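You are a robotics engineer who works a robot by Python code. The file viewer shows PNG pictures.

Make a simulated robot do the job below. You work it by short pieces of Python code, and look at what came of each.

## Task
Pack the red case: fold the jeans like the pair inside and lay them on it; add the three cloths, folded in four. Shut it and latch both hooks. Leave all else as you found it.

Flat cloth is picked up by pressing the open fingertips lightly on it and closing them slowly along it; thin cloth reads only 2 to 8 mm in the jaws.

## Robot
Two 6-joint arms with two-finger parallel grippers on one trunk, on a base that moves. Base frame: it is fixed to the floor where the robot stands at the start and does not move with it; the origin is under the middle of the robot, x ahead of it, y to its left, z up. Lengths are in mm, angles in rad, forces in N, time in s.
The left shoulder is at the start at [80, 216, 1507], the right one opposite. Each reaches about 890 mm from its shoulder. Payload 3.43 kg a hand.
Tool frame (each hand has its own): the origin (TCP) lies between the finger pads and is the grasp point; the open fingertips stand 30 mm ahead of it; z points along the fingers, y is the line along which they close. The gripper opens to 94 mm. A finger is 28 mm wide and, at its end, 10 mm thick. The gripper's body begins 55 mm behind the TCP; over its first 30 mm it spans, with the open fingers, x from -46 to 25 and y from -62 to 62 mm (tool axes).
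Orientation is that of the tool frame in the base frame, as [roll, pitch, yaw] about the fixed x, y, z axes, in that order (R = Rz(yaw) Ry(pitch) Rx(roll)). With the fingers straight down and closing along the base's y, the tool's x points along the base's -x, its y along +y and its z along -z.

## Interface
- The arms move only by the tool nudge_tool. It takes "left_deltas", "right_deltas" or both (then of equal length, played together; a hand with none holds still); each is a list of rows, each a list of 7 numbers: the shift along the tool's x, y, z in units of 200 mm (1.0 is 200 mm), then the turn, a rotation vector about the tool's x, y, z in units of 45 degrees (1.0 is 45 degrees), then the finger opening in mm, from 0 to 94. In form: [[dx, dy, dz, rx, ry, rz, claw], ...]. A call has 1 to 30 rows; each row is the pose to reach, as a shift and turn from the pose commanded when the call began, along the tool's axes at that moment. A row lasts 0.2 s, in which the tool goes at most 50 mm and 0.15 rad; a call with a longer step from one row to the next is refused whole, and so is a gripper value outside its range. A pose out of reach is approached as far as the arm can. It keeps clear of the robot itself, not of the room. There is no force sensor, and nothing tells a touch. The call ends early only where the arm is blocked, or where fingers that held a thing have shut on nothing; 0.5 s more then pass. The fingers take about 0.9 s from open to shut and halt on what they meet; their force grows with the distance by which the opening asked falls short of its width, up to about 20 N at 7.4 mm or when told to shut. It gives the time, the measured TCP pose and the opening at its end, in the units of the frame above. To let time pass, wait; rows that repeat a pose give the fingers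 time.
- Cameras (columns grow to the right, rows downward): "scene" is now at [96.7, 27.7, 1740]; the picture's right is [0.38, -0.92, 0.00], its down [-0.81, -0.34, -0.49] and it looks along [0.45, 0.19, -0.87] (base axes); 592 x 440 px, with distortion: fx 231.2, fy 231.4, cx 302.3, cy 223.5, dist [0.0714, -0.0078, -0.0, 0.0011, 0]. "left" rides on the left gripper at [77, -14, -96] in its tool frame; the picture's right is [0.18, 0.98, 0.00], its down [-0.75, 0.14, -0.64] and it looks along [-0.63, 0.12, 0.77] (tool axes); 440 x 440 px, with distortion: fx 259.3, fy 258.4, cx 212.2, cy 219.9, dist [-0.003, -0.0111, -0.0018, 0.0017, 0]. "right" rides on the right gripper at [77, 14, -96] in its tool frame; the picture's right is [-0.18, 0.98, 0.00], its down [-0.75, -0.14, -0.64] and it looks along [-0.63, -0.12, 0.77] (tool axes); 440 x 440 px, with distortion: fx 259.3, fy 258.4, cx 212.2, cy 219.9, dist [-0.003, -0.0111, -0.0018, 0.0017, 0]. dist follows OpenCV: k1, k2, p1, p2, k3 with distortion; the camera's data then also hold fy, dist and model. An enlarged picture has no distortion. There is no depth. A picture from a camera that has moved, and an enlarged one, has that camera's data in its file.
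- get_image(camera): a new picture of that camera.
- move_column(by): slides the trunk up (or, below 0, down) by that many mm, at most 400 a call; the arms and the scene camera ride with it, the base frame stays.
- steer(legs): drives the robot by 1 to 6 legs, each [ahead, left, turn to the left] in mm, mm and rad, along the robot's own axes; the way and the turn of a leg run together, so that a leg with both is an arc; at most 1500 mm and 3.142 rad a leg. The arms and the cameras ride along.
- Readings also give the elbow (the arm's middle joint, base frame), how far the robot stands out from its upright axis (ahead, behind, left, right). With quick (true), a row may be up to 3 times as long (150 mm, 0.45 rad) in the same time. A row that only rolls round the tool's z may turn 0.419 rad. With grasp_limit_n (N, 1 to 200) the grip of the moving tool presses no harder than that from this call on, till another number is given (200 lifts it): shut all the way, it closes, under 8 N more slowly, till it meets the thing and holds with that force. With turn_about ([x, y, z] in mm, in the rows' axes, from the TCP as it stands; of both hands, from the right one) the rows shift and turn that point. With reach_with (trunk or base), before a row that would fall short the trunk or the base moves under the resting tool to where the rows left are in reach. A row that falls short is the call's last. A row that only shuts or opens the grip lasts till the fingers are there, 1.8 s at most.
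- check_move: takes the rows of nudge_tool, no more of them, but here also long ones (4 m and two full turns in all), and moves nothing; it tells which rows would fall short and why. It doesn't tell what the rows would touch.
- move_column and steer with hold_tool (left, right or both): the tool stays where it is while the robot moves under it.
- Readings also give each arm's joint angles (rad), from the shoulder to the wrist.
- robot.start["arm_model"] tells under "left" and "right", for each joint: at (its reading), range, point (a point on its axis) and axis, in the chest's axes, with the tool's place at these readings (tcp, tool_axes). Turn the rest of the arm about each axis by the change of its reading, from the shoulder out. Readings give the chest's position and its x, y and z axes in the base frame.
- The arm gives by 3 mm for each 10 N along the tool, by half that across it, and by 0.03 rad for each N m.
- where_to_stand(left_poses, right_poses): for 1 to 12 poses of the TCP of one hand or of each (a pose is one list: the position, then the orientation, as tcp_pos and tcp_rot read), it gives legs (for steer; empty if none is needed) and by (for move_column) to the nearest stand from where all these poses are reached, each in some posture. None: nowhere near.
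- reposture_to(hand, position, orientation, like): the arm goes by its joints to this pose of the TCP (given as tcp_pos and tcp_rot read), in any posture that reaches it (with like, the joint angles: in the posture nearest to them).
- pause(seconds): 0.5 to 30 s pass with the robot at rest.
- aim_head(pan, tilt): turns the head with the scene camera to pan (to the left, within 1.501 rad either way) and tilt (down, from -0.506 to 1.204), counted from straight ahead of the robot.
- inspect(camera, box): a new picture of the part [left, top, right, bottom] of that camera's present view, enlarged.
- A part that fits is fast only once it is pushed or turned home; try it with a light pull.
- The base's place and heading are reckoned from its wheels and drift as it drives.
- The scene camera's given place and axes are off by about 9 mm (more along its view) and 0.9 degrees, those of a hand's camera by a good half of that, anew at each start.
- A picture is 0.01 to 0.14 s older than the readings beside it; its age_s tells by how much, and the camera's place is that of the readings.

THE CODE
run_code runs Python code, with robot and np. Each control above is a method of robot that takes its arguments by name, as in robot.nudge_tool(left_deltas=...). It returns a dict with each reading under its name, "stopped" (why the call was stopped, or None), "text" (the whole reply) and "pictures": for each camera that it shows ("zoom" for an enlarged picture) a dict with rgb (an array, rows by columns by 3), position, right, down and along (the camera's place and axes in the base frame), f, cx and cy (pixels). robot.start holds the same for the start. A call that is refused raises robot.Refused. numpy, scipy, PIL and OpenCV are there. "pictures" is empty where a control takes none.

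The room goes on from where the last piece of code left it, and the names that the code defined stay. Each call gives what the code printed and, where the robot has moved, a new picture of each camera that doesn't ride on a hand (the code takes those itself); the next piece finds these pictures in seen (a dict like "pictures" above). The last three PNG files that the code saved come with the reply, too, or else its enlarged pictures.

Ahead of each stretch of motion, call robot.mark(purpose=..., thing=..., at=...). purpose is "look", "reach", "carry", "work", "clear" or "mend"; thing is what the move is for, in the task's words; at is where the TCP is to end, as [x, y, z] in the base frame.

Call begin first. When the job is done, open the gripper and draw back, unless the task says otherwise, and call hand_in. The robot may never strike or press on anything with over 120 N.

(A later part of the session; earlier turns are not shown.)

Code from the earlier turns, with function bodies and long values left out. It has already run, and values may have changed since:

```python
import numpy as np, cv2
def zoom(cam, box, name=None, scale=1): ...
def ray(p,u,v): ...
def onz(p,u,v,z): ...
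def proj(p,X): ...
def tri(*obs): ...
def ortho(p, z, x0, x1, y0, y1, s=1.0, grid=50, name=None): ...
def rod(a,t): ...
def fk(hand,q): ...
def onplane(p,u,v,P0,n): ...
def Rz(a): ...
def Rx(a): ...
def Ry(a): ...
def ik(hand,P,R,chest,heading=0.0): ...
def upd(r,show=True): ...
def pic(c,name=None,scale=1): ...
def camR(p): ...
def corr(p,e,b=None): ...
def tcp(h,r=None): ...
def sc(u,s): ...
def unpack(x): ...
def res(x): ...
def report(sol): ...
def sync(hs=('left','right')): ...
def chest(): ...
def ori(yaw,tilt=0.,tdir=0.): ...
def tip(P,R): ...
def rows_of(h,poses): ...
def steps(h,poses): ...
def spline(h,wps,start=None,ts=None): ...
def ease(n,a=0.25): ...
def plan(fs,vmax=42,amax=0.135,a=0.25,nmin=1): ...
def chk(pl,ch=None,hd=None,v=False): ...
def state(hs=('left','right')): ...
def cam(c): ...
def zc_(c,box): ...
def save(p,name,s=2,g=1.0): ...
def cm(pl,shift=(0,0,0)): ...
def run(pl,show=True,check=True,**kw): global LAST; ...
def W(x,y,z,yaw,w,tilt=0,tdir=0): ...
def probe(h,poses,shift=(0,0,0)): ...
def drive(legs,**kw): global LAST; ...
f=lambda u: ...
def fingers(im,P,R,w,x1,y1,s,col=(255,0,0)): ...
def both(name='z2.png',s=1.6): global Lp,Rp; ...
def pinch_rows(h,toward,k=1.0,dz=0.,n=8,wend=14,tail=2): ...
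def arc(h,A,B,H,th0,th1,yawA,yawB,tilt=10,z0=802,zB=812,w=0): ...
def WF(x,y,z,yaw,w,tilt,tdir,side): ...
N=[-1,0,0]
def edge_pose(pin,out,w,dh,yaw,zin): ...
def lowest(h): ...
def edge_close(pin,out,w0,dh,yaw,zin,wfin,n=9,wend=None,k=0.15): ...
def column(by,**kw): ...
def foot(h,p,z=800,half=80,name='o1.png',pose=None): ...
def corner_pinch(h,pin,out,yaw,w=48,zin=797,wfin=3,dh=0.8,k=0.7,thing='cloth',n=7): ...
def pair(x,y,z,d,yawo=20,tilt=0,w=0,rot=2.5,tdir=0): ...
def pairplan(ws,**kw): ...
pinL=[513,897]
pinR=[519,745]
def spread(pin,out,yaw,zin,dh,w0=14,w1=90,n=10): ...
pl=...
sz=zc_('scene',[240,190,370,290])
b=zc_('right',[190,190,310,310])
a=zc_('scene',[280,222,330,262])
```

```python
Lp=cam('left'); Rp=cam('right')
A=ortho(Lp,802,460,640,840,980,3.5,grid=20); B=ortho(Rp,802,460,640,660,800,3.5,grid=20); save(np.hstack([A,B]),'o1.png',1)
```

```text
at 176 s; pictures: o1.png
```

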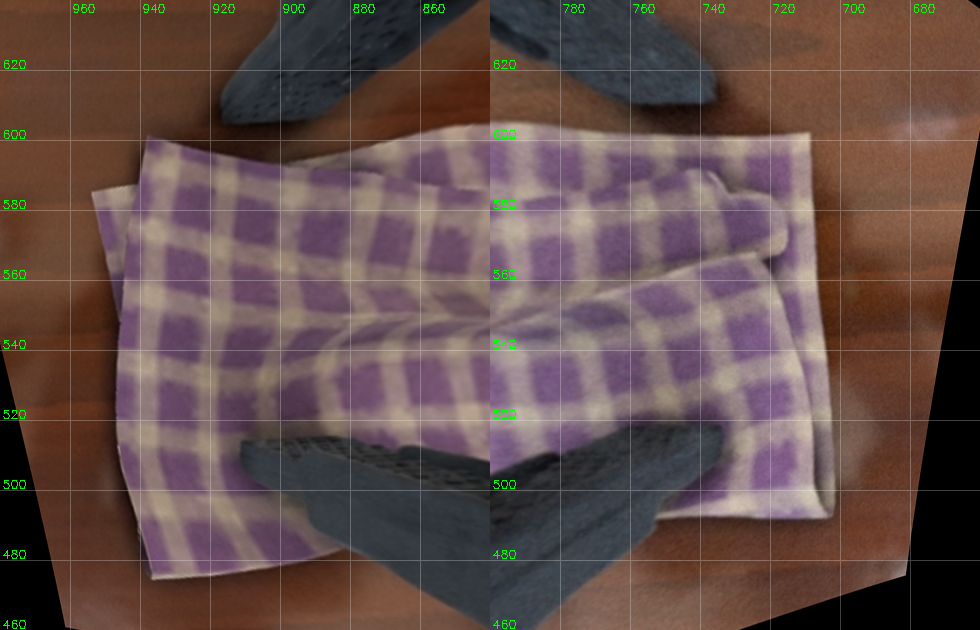

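```python
robot.mark(purpose='mend',thing='purple cloth: roll out the tucked edge',at=[535,745,832])
rows=[edge_pose(pinR,1,w,dh,91,801+(1.5 if w<50 else 0.5)) for w,dh in[(86,-4),(78,-5),(70,-5),(62,-5),(54,-5),(46,-5),(38,-5),(31,-5),(26,-5)]]
run({'right':rows}); print(lowest('right'))
b=zc_('right',[110,80,410,380]); save(b,'z2.png',2,0.8)
sz=zc_('scene',[240,190,370,290]); ortho(sz,803,420,660,660,980,3.3,grid=20,name='o1.png');
```

```text
right tcp [527.1 745.3 834.8] err [-0.6  0.1  0.8] rot err 0.005 w 25.1 t 178.4
[802.0, 806.8]
at 178 s; pictures: scene, z2.png, o1.png
```

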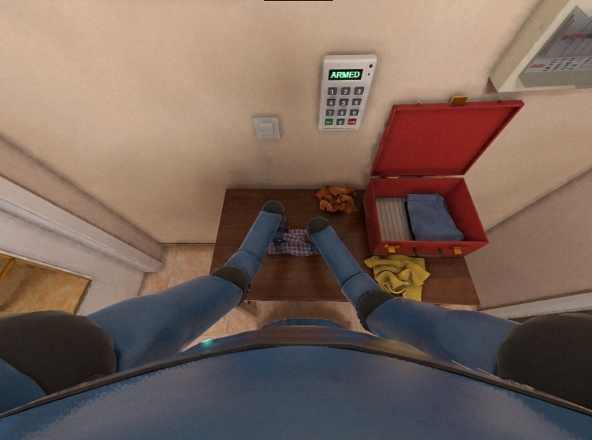

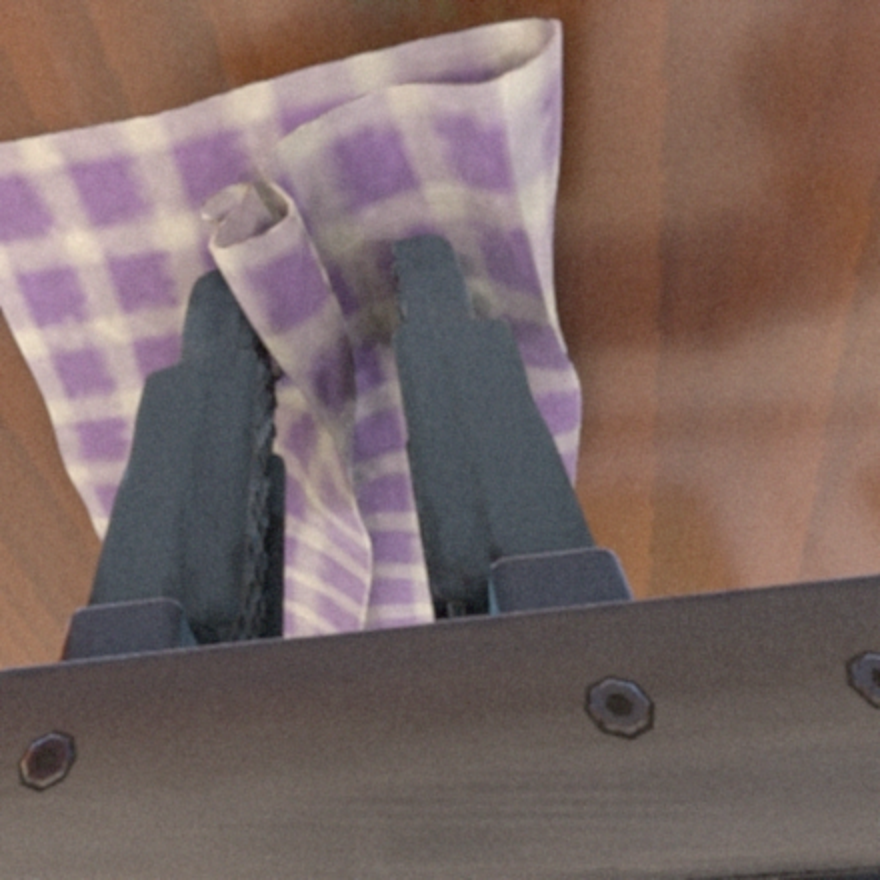

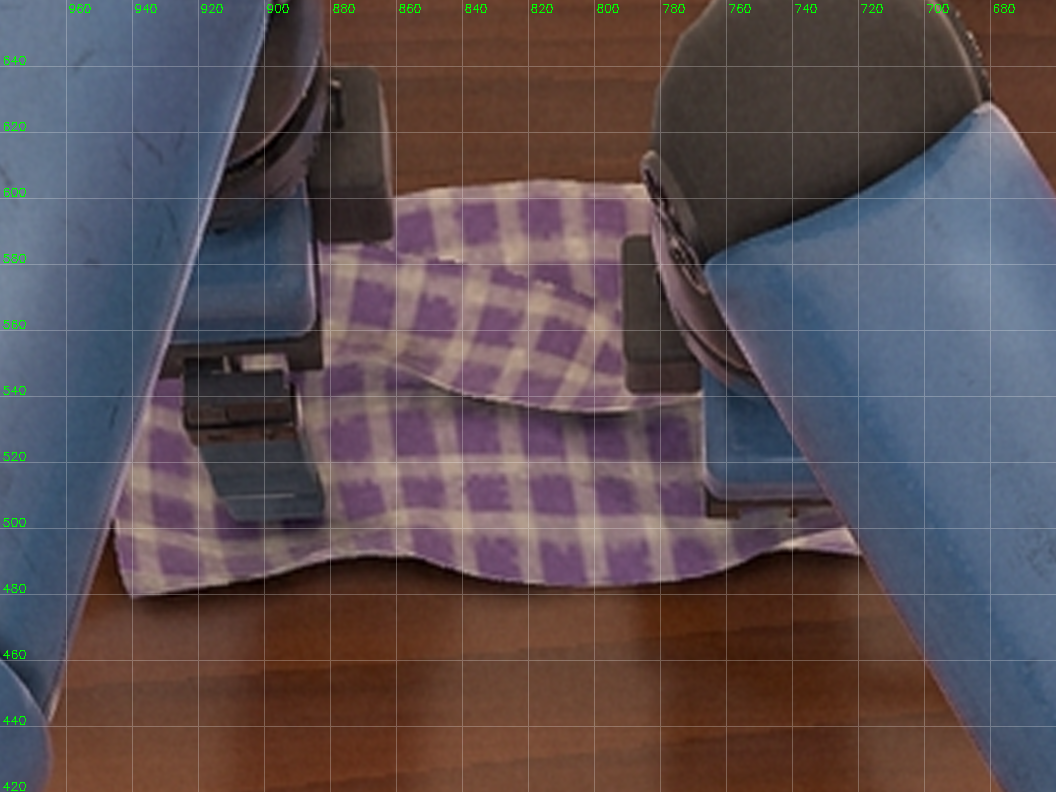

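```python
robot.mark(purpose='mend',thing='purple cloth: pull the pleat out',at=[562,745,831])
rows=[edge_pose(pinR,1,w,dh,91,z) for w,dh,z in[(22,-2,801),(22,0.3,799.5),(28,0.3,799.5),(36,0.3,799.5),(44,0.3,799.5),(52,0.3,799.5),(60,0.3,799.5),(68,0.3,799.5),(76,0.3,799.5),(84,0.3,799.5),(92,0.3,799.5)]]
run({'right':rows}); print(lowest('right'))
b=zc_('right',[110,80,410,380]); save(b,'z2.png',2,0.8)
sz=zc_('scene',[240,190,370,290]); ortho(sz,803,420,660,660,980,3.3,grid=20,name='o1.png');
```

```text
right tcp [564.5 746.1 831.4] err [-0.6  0.3  2. ] rot err 0.009 w 91.6 t 180.9
[801.1, 801.7]
at 181 s; pictures: scene, z2.png, o1.png
```

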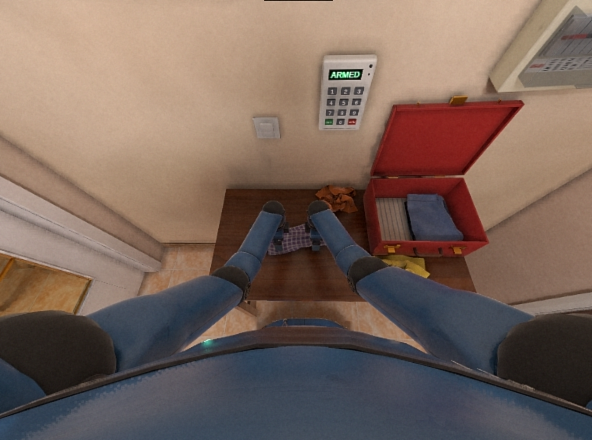

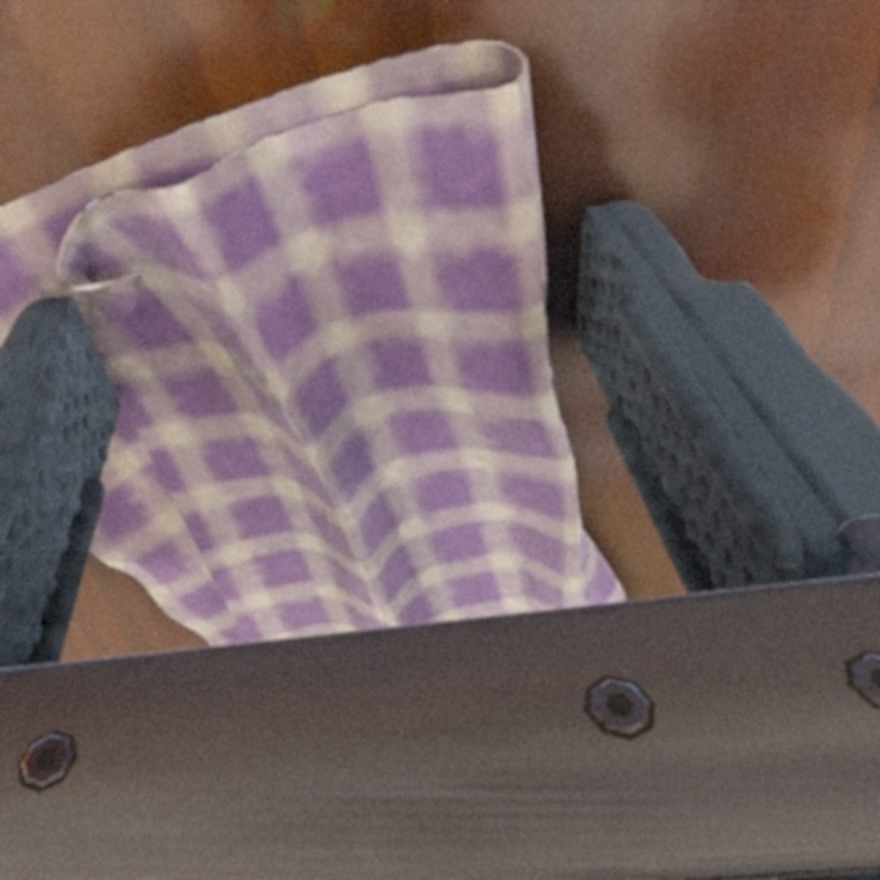

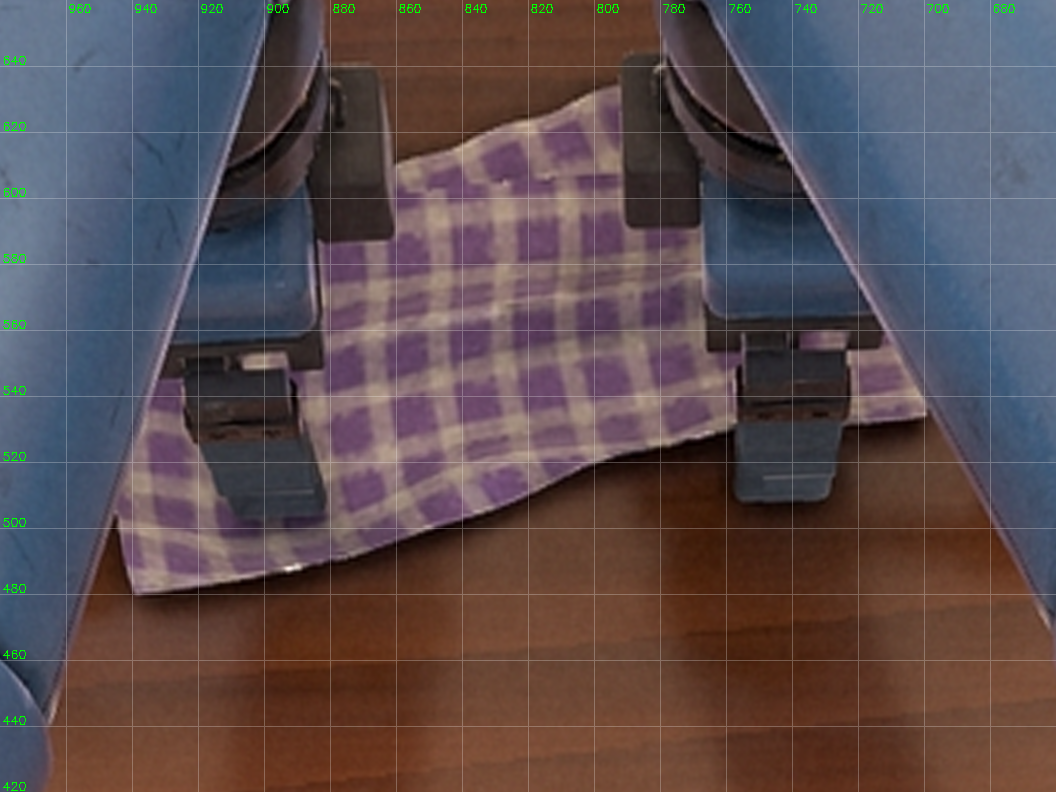

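```python
robot.mark(purpose='reach',thing='purple cloth: midline',at=[560,822,900])
pl=plan({'left':spline('left',[W(555,905,840,-88,80,0,0),W(500,1010,900,-90,60,8,0),W(440,1070,925,-90,52,12,0)]),
         'right':spline('right',[W(565,746,840,88,90,0,0),W(550,770,875,50,76,4,0),W(545,812,880,12,66,0,0)])},vmax=34); chk(pl); run(pl); both()
sz=zc_('scene',[240,190,370,290]); A=ortho(sz,803,450,700,670,980,2.4,grid=20); B=ortho(Rp,803,450,700,670,980,2.4,grid=20); save(np.hstack([A,B]),'o1.png',1)
```

```text
left n 14 min margin 0.47 at 9 max dq 0.11 min elbow z 1137 q end [0.24, -0.22, 0.0, 1.95, 0.06, -1.53, -1.85]
right n 14 min margin 0.51 at 10 max dq 0.15 min elbow z 1162 q end [-0.52, 0.36, 0.0, 1.14, 0.0, -1.5, 0.34]
left tcp [ 434.6 1070.9  952.8] err [ 0.8  0.9 -1.5] rot err 0.005 w 52.8 t 184.2
right tcp [544.6 812.2 909.9] err [-0.4  0.2 -0.1] rot err 0.003 w 65.0 t 184.2
at 184 s; pictures: scene, z2.png, o1.png
```

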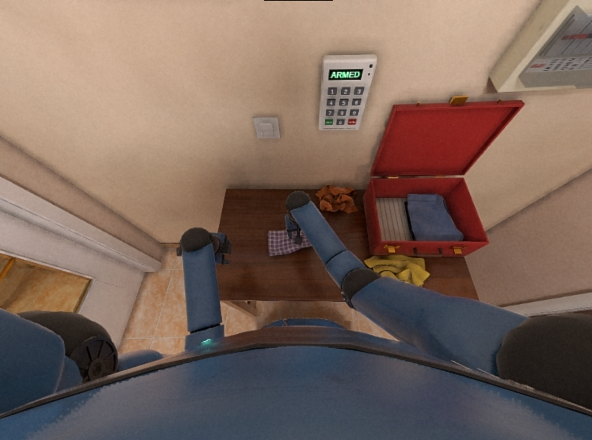

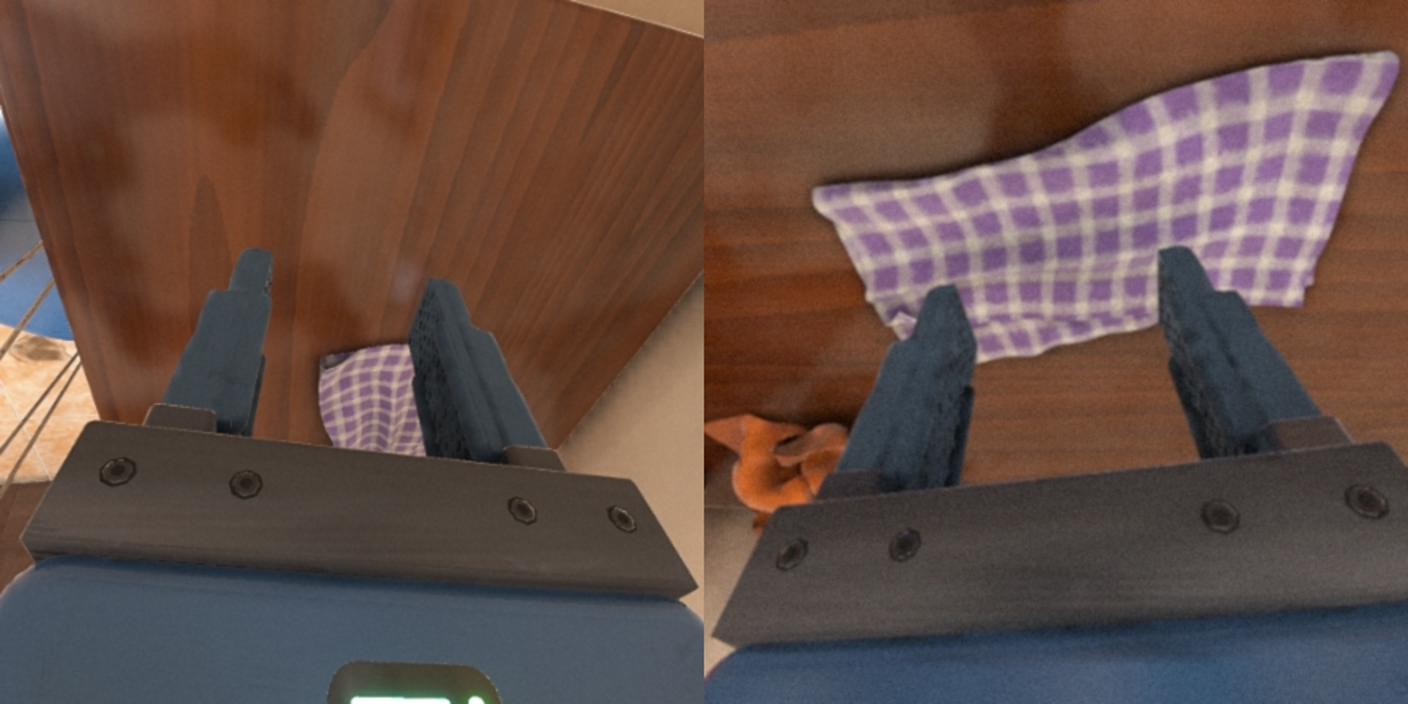

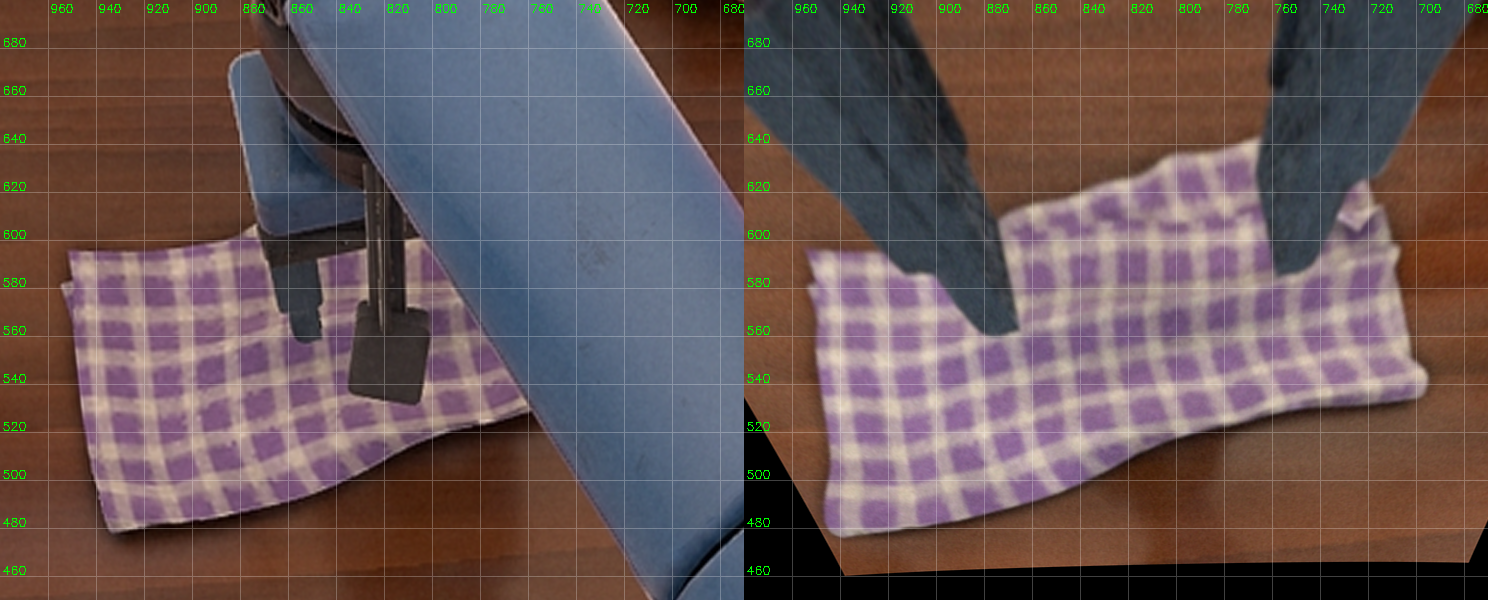

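```python
robot.mark(purpose='mend',thing='purple cloth: short top corner',at=[605,722,870])
pl=plan({'right':spline('right',[W(600,735,845,80,60,0,0)])},vmax=30); chk(pl); run(pl)
Rp=cam('right'); b=zc_('right',[130,40,370,280]); save(b,'z2.png',2,0.8)
sz=zc_('scene',[262,215,332,265]); save(sz,'z1.png',2,0.8)
foot('right',Rp,803);
```

```text
right n 11 min margin 0.51 at 0 max dq 0.15 min elbow z 1175 q end [-0.32, 0.45, 0.0, 0.88, 0.0, -1.33, -1.04]
right tcp [599.4 735.  875. ] err [-0.6  0.   0. ] rot err 0.004 w 59.3 t 187.2
at 187 s; pictures: scene, z2.png, z1.png, o1.png
```

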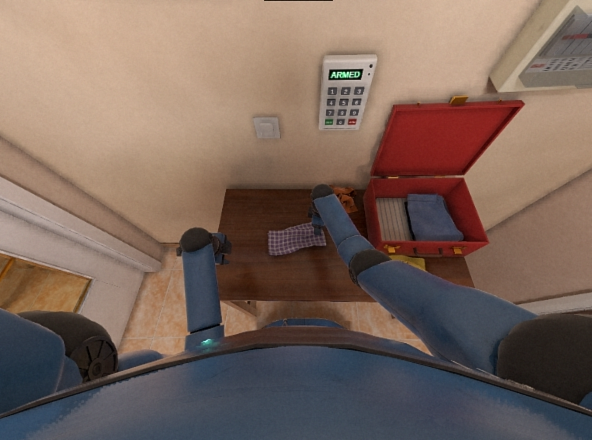

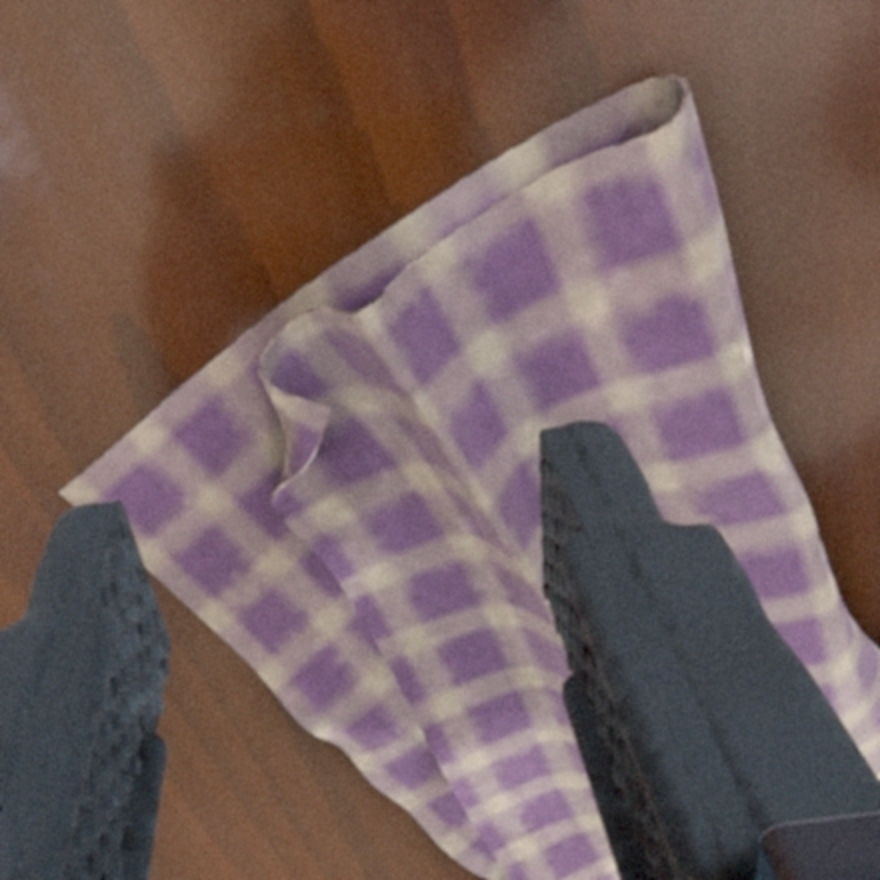

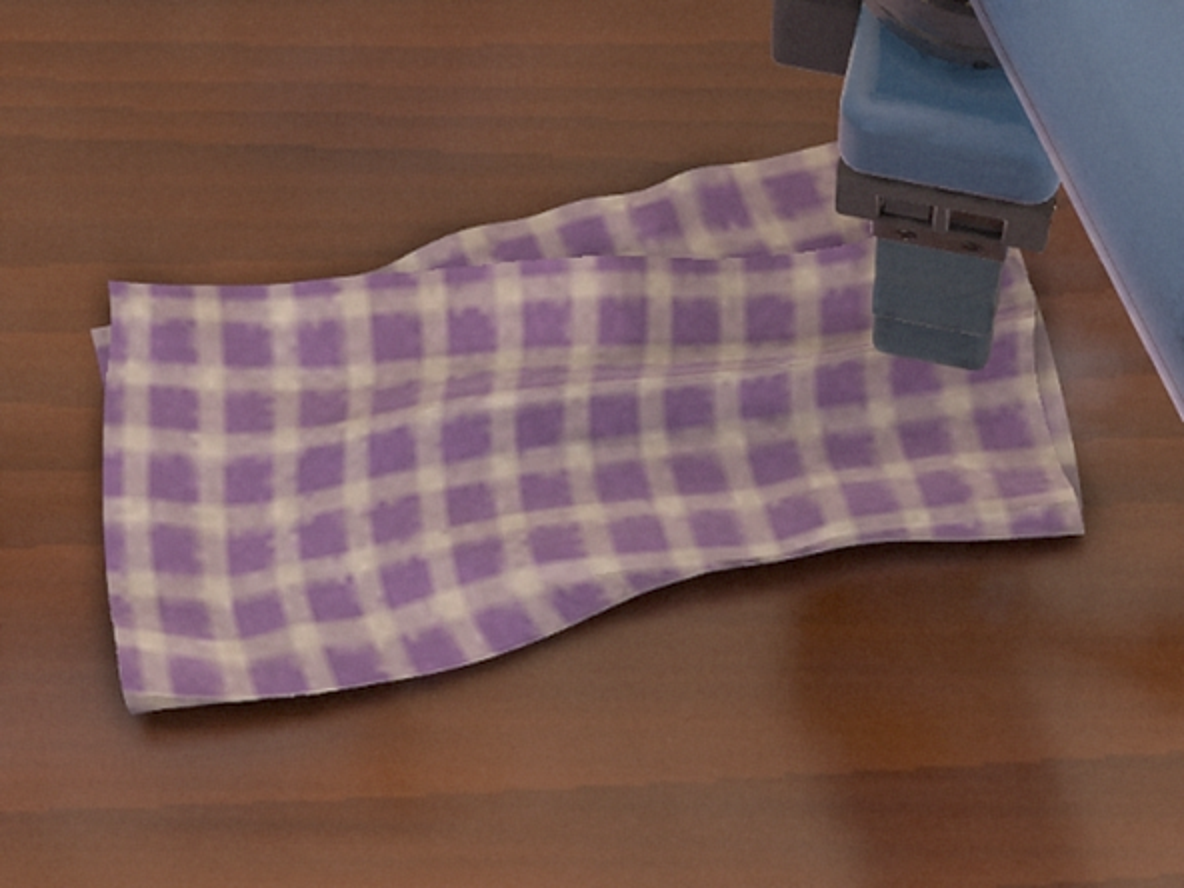

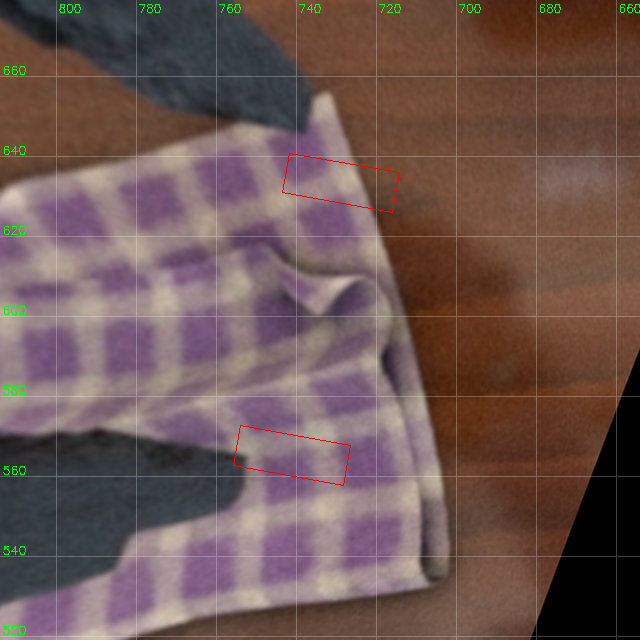

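```python
robot.mark(purpose='mend',thing='purple cloth: short top corner',at=[648,738,838])
pl=plan({'right':spline('right',[W(606,732,822,72,46,0,0),W(607,731,805,70,44,0,0)])},vmax=14)
P,R,_=pl['right'][-1]; pl['right']+=[(P,R,w) for w in(36,28,20,14,0,0)]
run(pl)
b=zc_('right',[130,60,330,260]); save(b,'z1.png',1.6,0.8)
```

```text
right tcp [606.8 731.7 834.9] err [-0.2  0.7 -0.1] rot err 0.005 w 1.9 t 190.6
at 191 s; pictures: scene, z1.png
```

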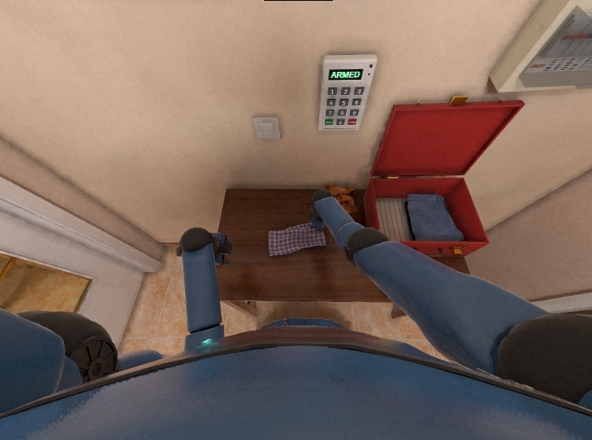

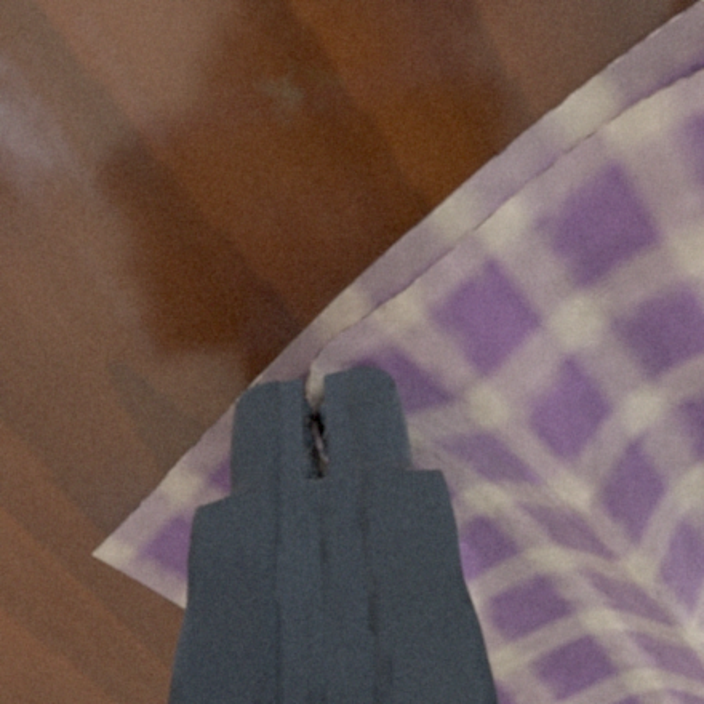

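```python
pl=plan({'right':spline('right',[W(616,733,818,70,0,0,0),W(632,738,812,70,0,0,0)])},vmax=9); run(pl)
Rp=cam('right'); b=zc_('right',[130,40,370,280]); save(b,'z2.png',1.6,0.8)
sz=zc_('scene',[262,215,332,265]); save(sz,'z1.png',1.6,0.8)
foot('right',Rp,803);
```

```text
Traceback (most recent call last):
  File "code85", line 2, in <module>
    pl=plan({'right':spline('right',[W(616,733,818,70,0,0,0),W(632,738,812,70,0,0,0)])},vmax=9); run(pl)
                                                                                                 ~~~^^^^
  File "code20", line 12, in run
    if 'would fall short' in t: raise RuntimeError(t)
                                ^^^^^^^^^^^^^^^^^^^^^
RuntimeError: right hand would fall short: row 5 (row 5: the arm is stretched; short by 7.0 mm and 0.0 rad; the last pose is in reach with the trunk moved by -100.0 mm; with reach_with the robot looks for a place from which the rows are in reach)
at 191 s; pictures: scene
```

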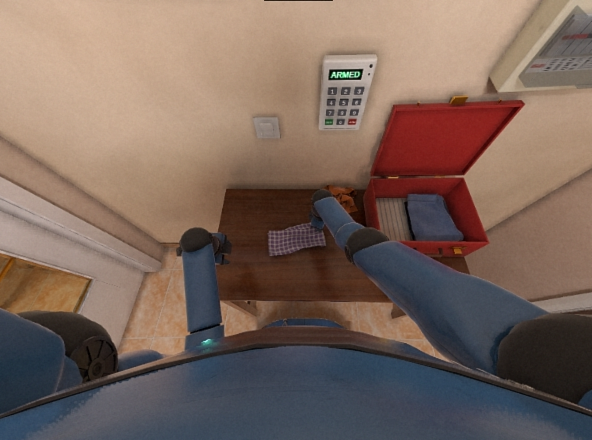

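```python
pl=plan({'right':spline('right',[W(616,733,818,70,0,5,0),W(632,738,812,70,0,10,0)])},vmax=9); run(pl)
Rp=cam('right'); b=zc_('right',[130,40,370,280]); save(b,'z2.png',1.6,0.8)
sz=zc_('scene',[262,215,332,265]); save(sz,'z1.png',1.6,0.8)
foot('right',Rp,803);
```

```text
right tcp [626.9 738.4 841.7] err [0.1 0.4 0.2] rot err 0.006 w 1.9 t 191.8
at 192 s; pictures: scene, z2.png, z1.png, o1.png
```

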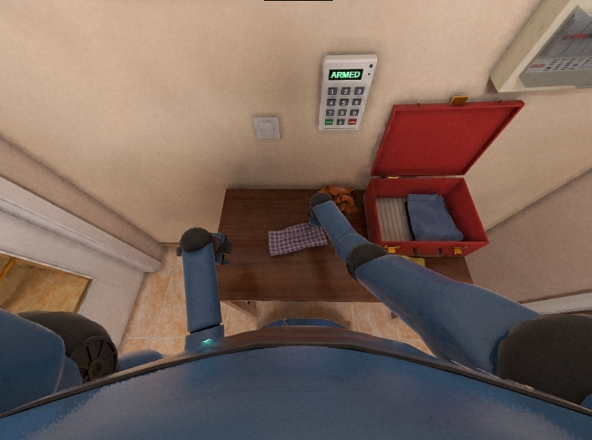

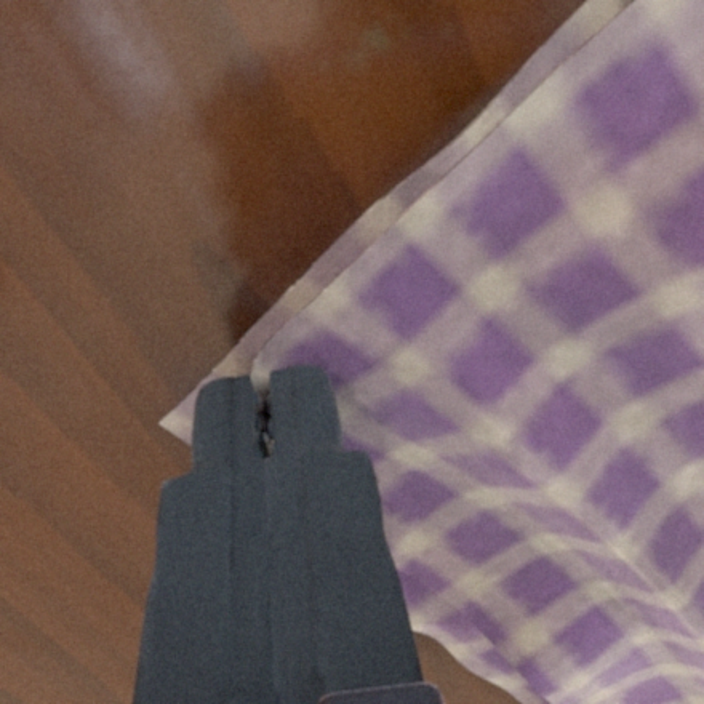

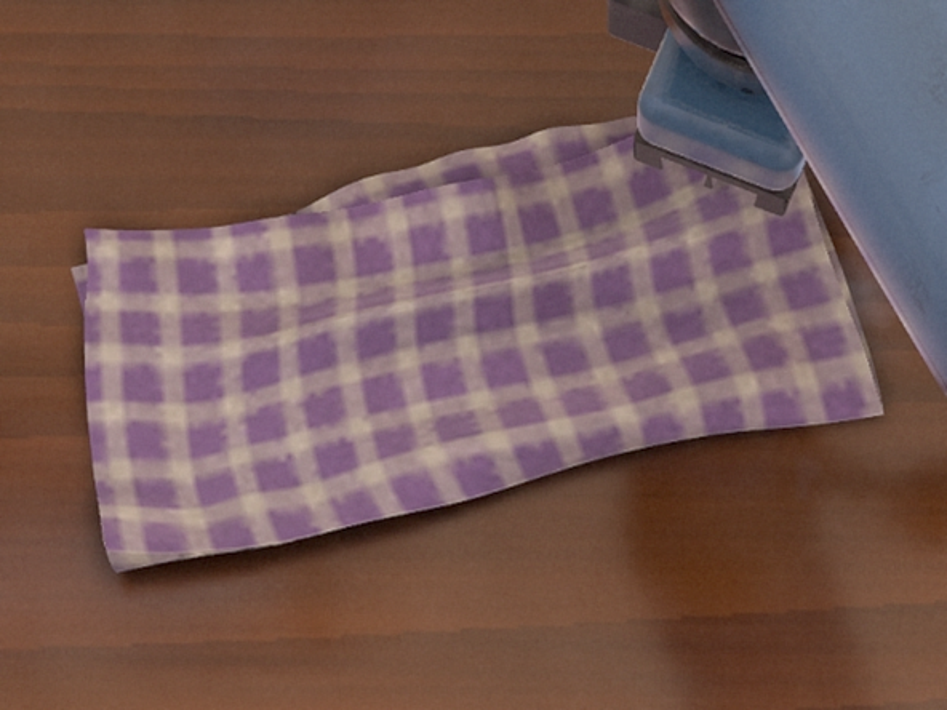

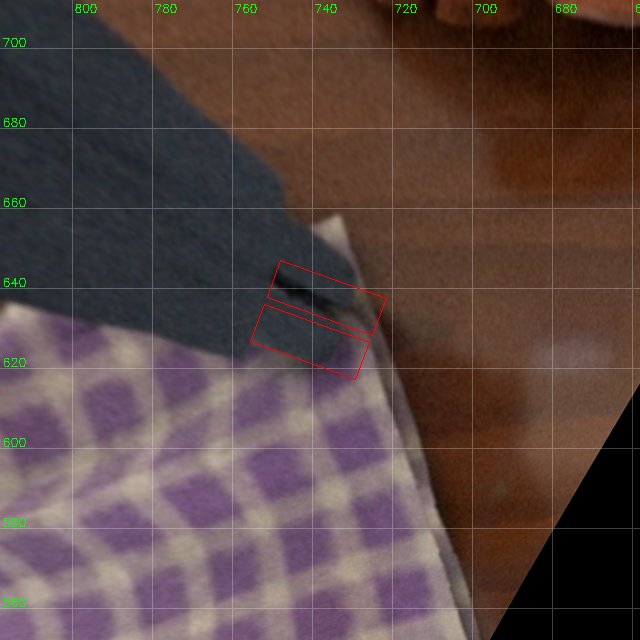

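```python
pl=plan({'right':spline('right',[W(636,738,810,70,0,12,0)])},nmin=1)
P,R,_=pl['right'][-1]; pl['right']+=[(P,R,18.),(P,R,30.)]
b=plan({'right':spline('right',[WF(624,741,809,72,36,16,350,N),WF(664,736,808,72,30,20,350,N),W(650,760,850,55,50,12,0),W(585,820,865,18,64,2,0),W(566,830,845,11,64,0,0)],start=pl['right'][-1],ts=[0.08,0.35,0.55,0.88,1])},vmax=30)
pl['right']+=b['right']; chk(pl)
robot.mark(purpose='reach',thing='purple cloth: midline',at=[566,830,875])
run(pl); both()
sz=zc_('scene',[240,190,370,290]); A=ortho(sz,803,450,700,670,980,2.4,grid=20); B=ortho(Rp,803,450,700,670,980,2.4,grid=20); fingers(B,*tcp('right'),64,700,980,2.4); save(np.hstack([A,B]),'o1.png',1)
```

```text
right n 22 min margin 0.42 at 9 max dq 0.17 min elbow z 1192 q end [-0.52, 0.5, 0.0, 0.8, 0.0, -1.3, 0.37]
right tcp [565.9 830.8 875.4] err [-0.1  0.8  0.4] rot err 0.004 w 64.2 t 197.3
at 197 s; pictures: scene, z2.png, o1.png
```

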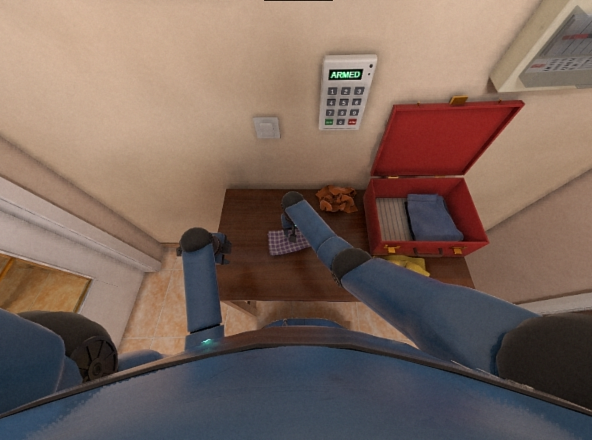

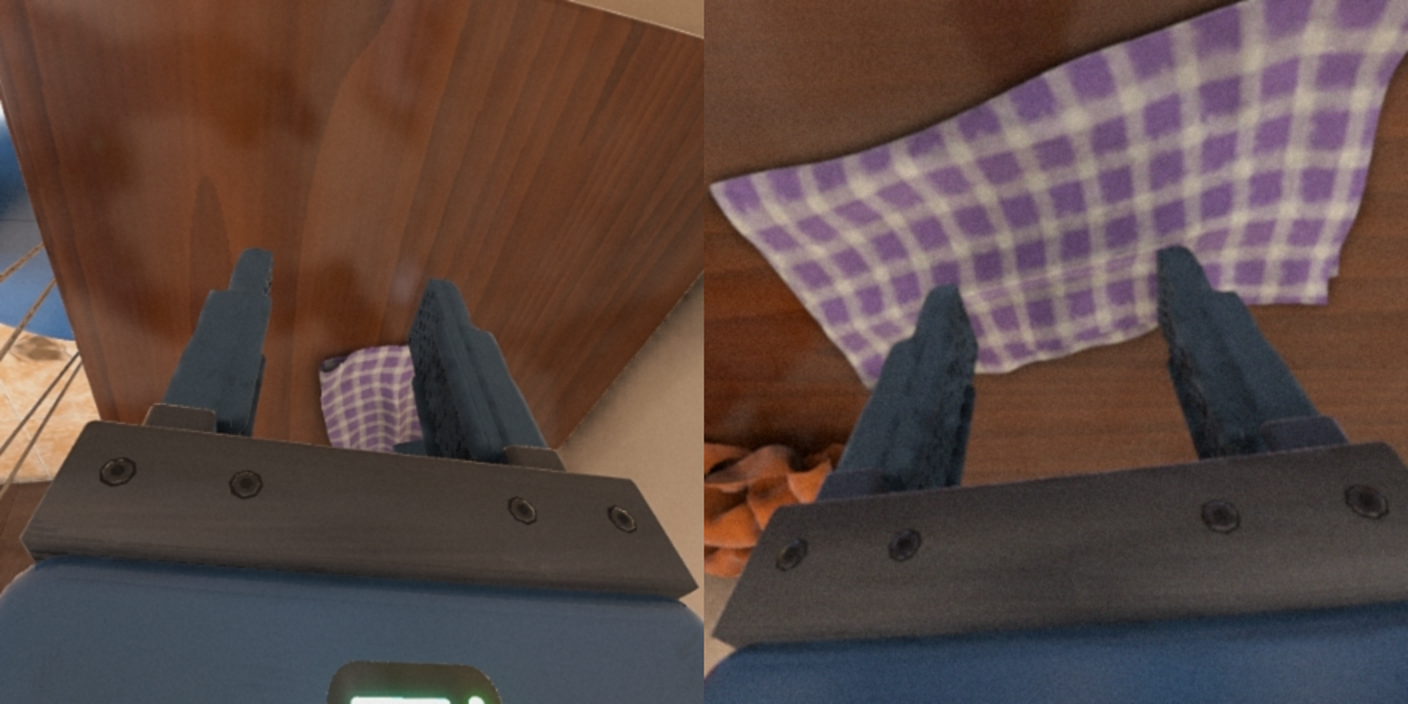

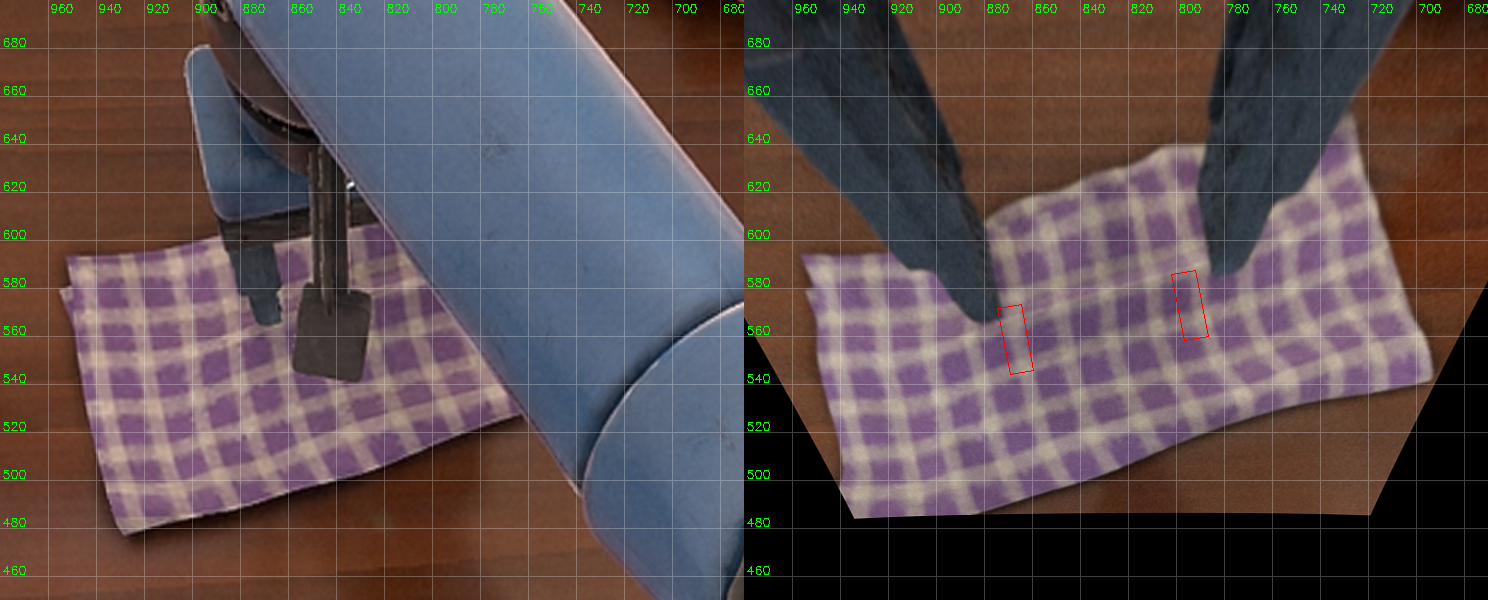

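```python
def mid_pinch(h,x,y,yaw,w,z,wfin,thing,n=10):
    robot.mark(purpose='work',thing=thing,at=[x,y,z+30])
    a=plan({h:spline(h,[W(x,y,z+18,yaw,w),W(x,y,z,yaw,w)])},vmax=14)
    P,R,_=a[h][-1]; we=max(14,wfin+6)
    a[h]+=[(P,R,w+(we-w)*i/n) for i in range(1,n+1)]+[(P,R,0.),(P,R,0.)]
    run(a); print(lowest(h))
mid_pinch('right',566,826,14,64,799,7,'purple cloth: pinch the midline')
both()
```

```text
right tcp [566.6 827.5 831.5] err [0.6 1.5 2.5] rot err 0.006 w 12.5 t 204.1
[801.5, 801.5]
at 204 s; pictures: scene, z2.png
```

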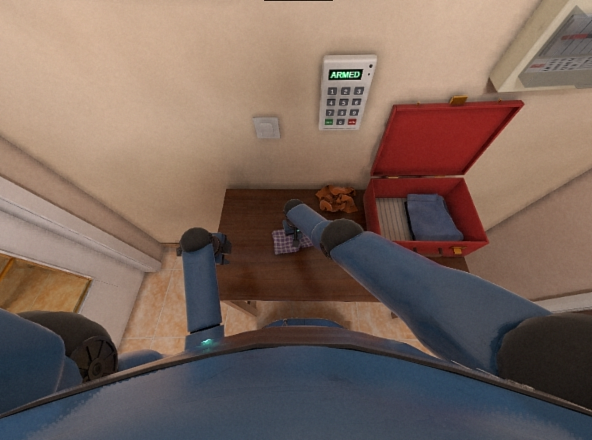

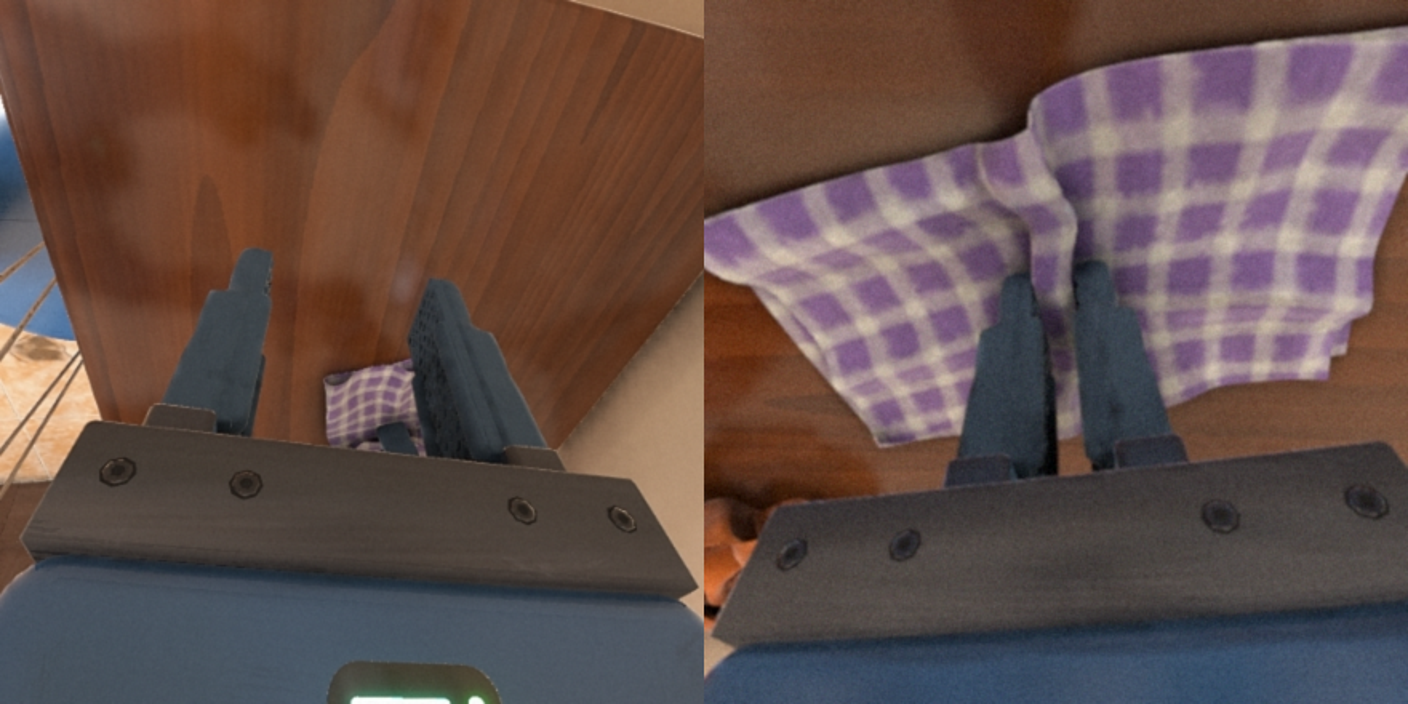

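```python
robot.mark(purpose='carry',thing='purple cloth, folded in four',at=[566,820,975])
pl=plan({'right':spline('right',[W(566,826,945,14,0)])},vmax=22); run(pl); both()
sz=zc_('scene',[255,180,345,270]); save(sz,'z1.png',1.6,0.8)
```

```text
right tcp [565.3 826.1 974.8] err [-0.7  0.1 -0.2] rot err 0.006 w 12.5 t 206.3
at 207 s; pictures: scene, z2.png, z1.png
```

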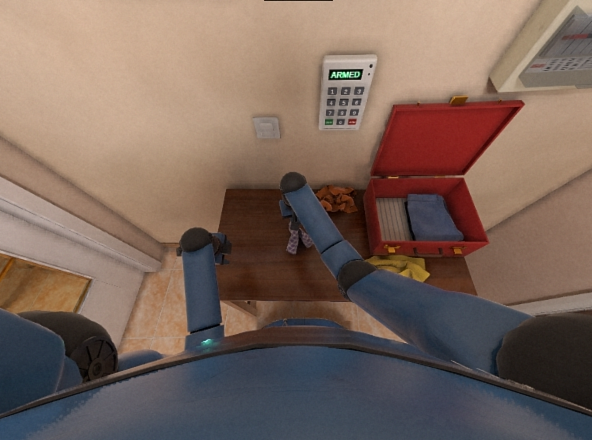

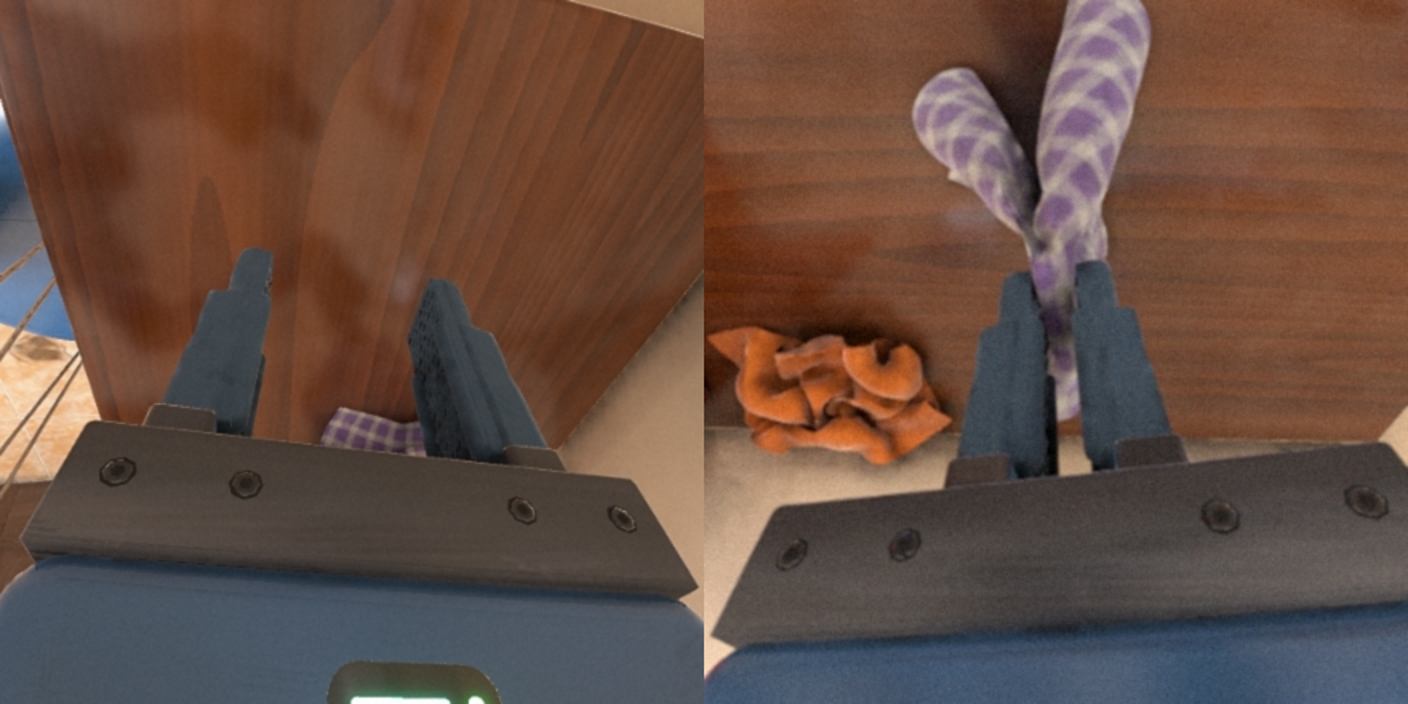

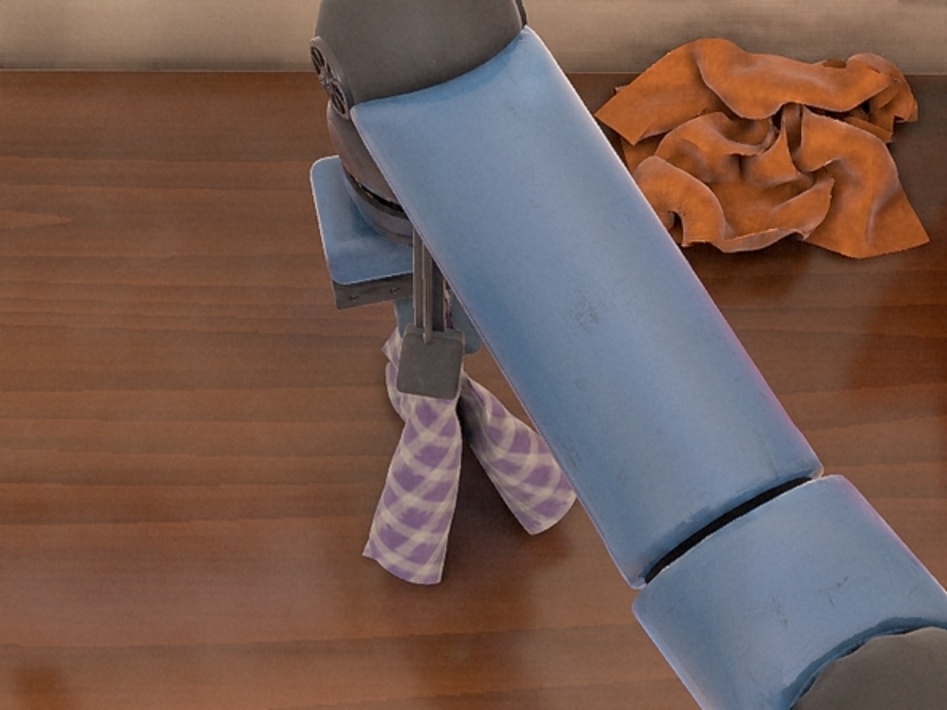

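```python
robot.mark(purpose='mend',thing='purple cloth: open it out again',at=[480,800,905])
pl=plan({'right':spline('right',[W(490,805,925,80,0),W(480,800,872,92,0)])},vmax=22); chk(pl); run(pl); both()
sz=zc_('scene',[255,200,355,290]); save(sz,'z1.png',1.6,0.8)
```

```text
right n 15 min margin 0.29 at 5 max dq 0.11 min elbow z 1151 q end [-0.57, 0.17, 0.0, 1.38, -0.0, -1.55, -1.0]
right tcp [479.3 800.3 902.4] err [-0.7  0.3  0.4] rot err 0.003 w 11.0 t 210.5
at 211 s; pictures: scene, z2.png, z1.png
```

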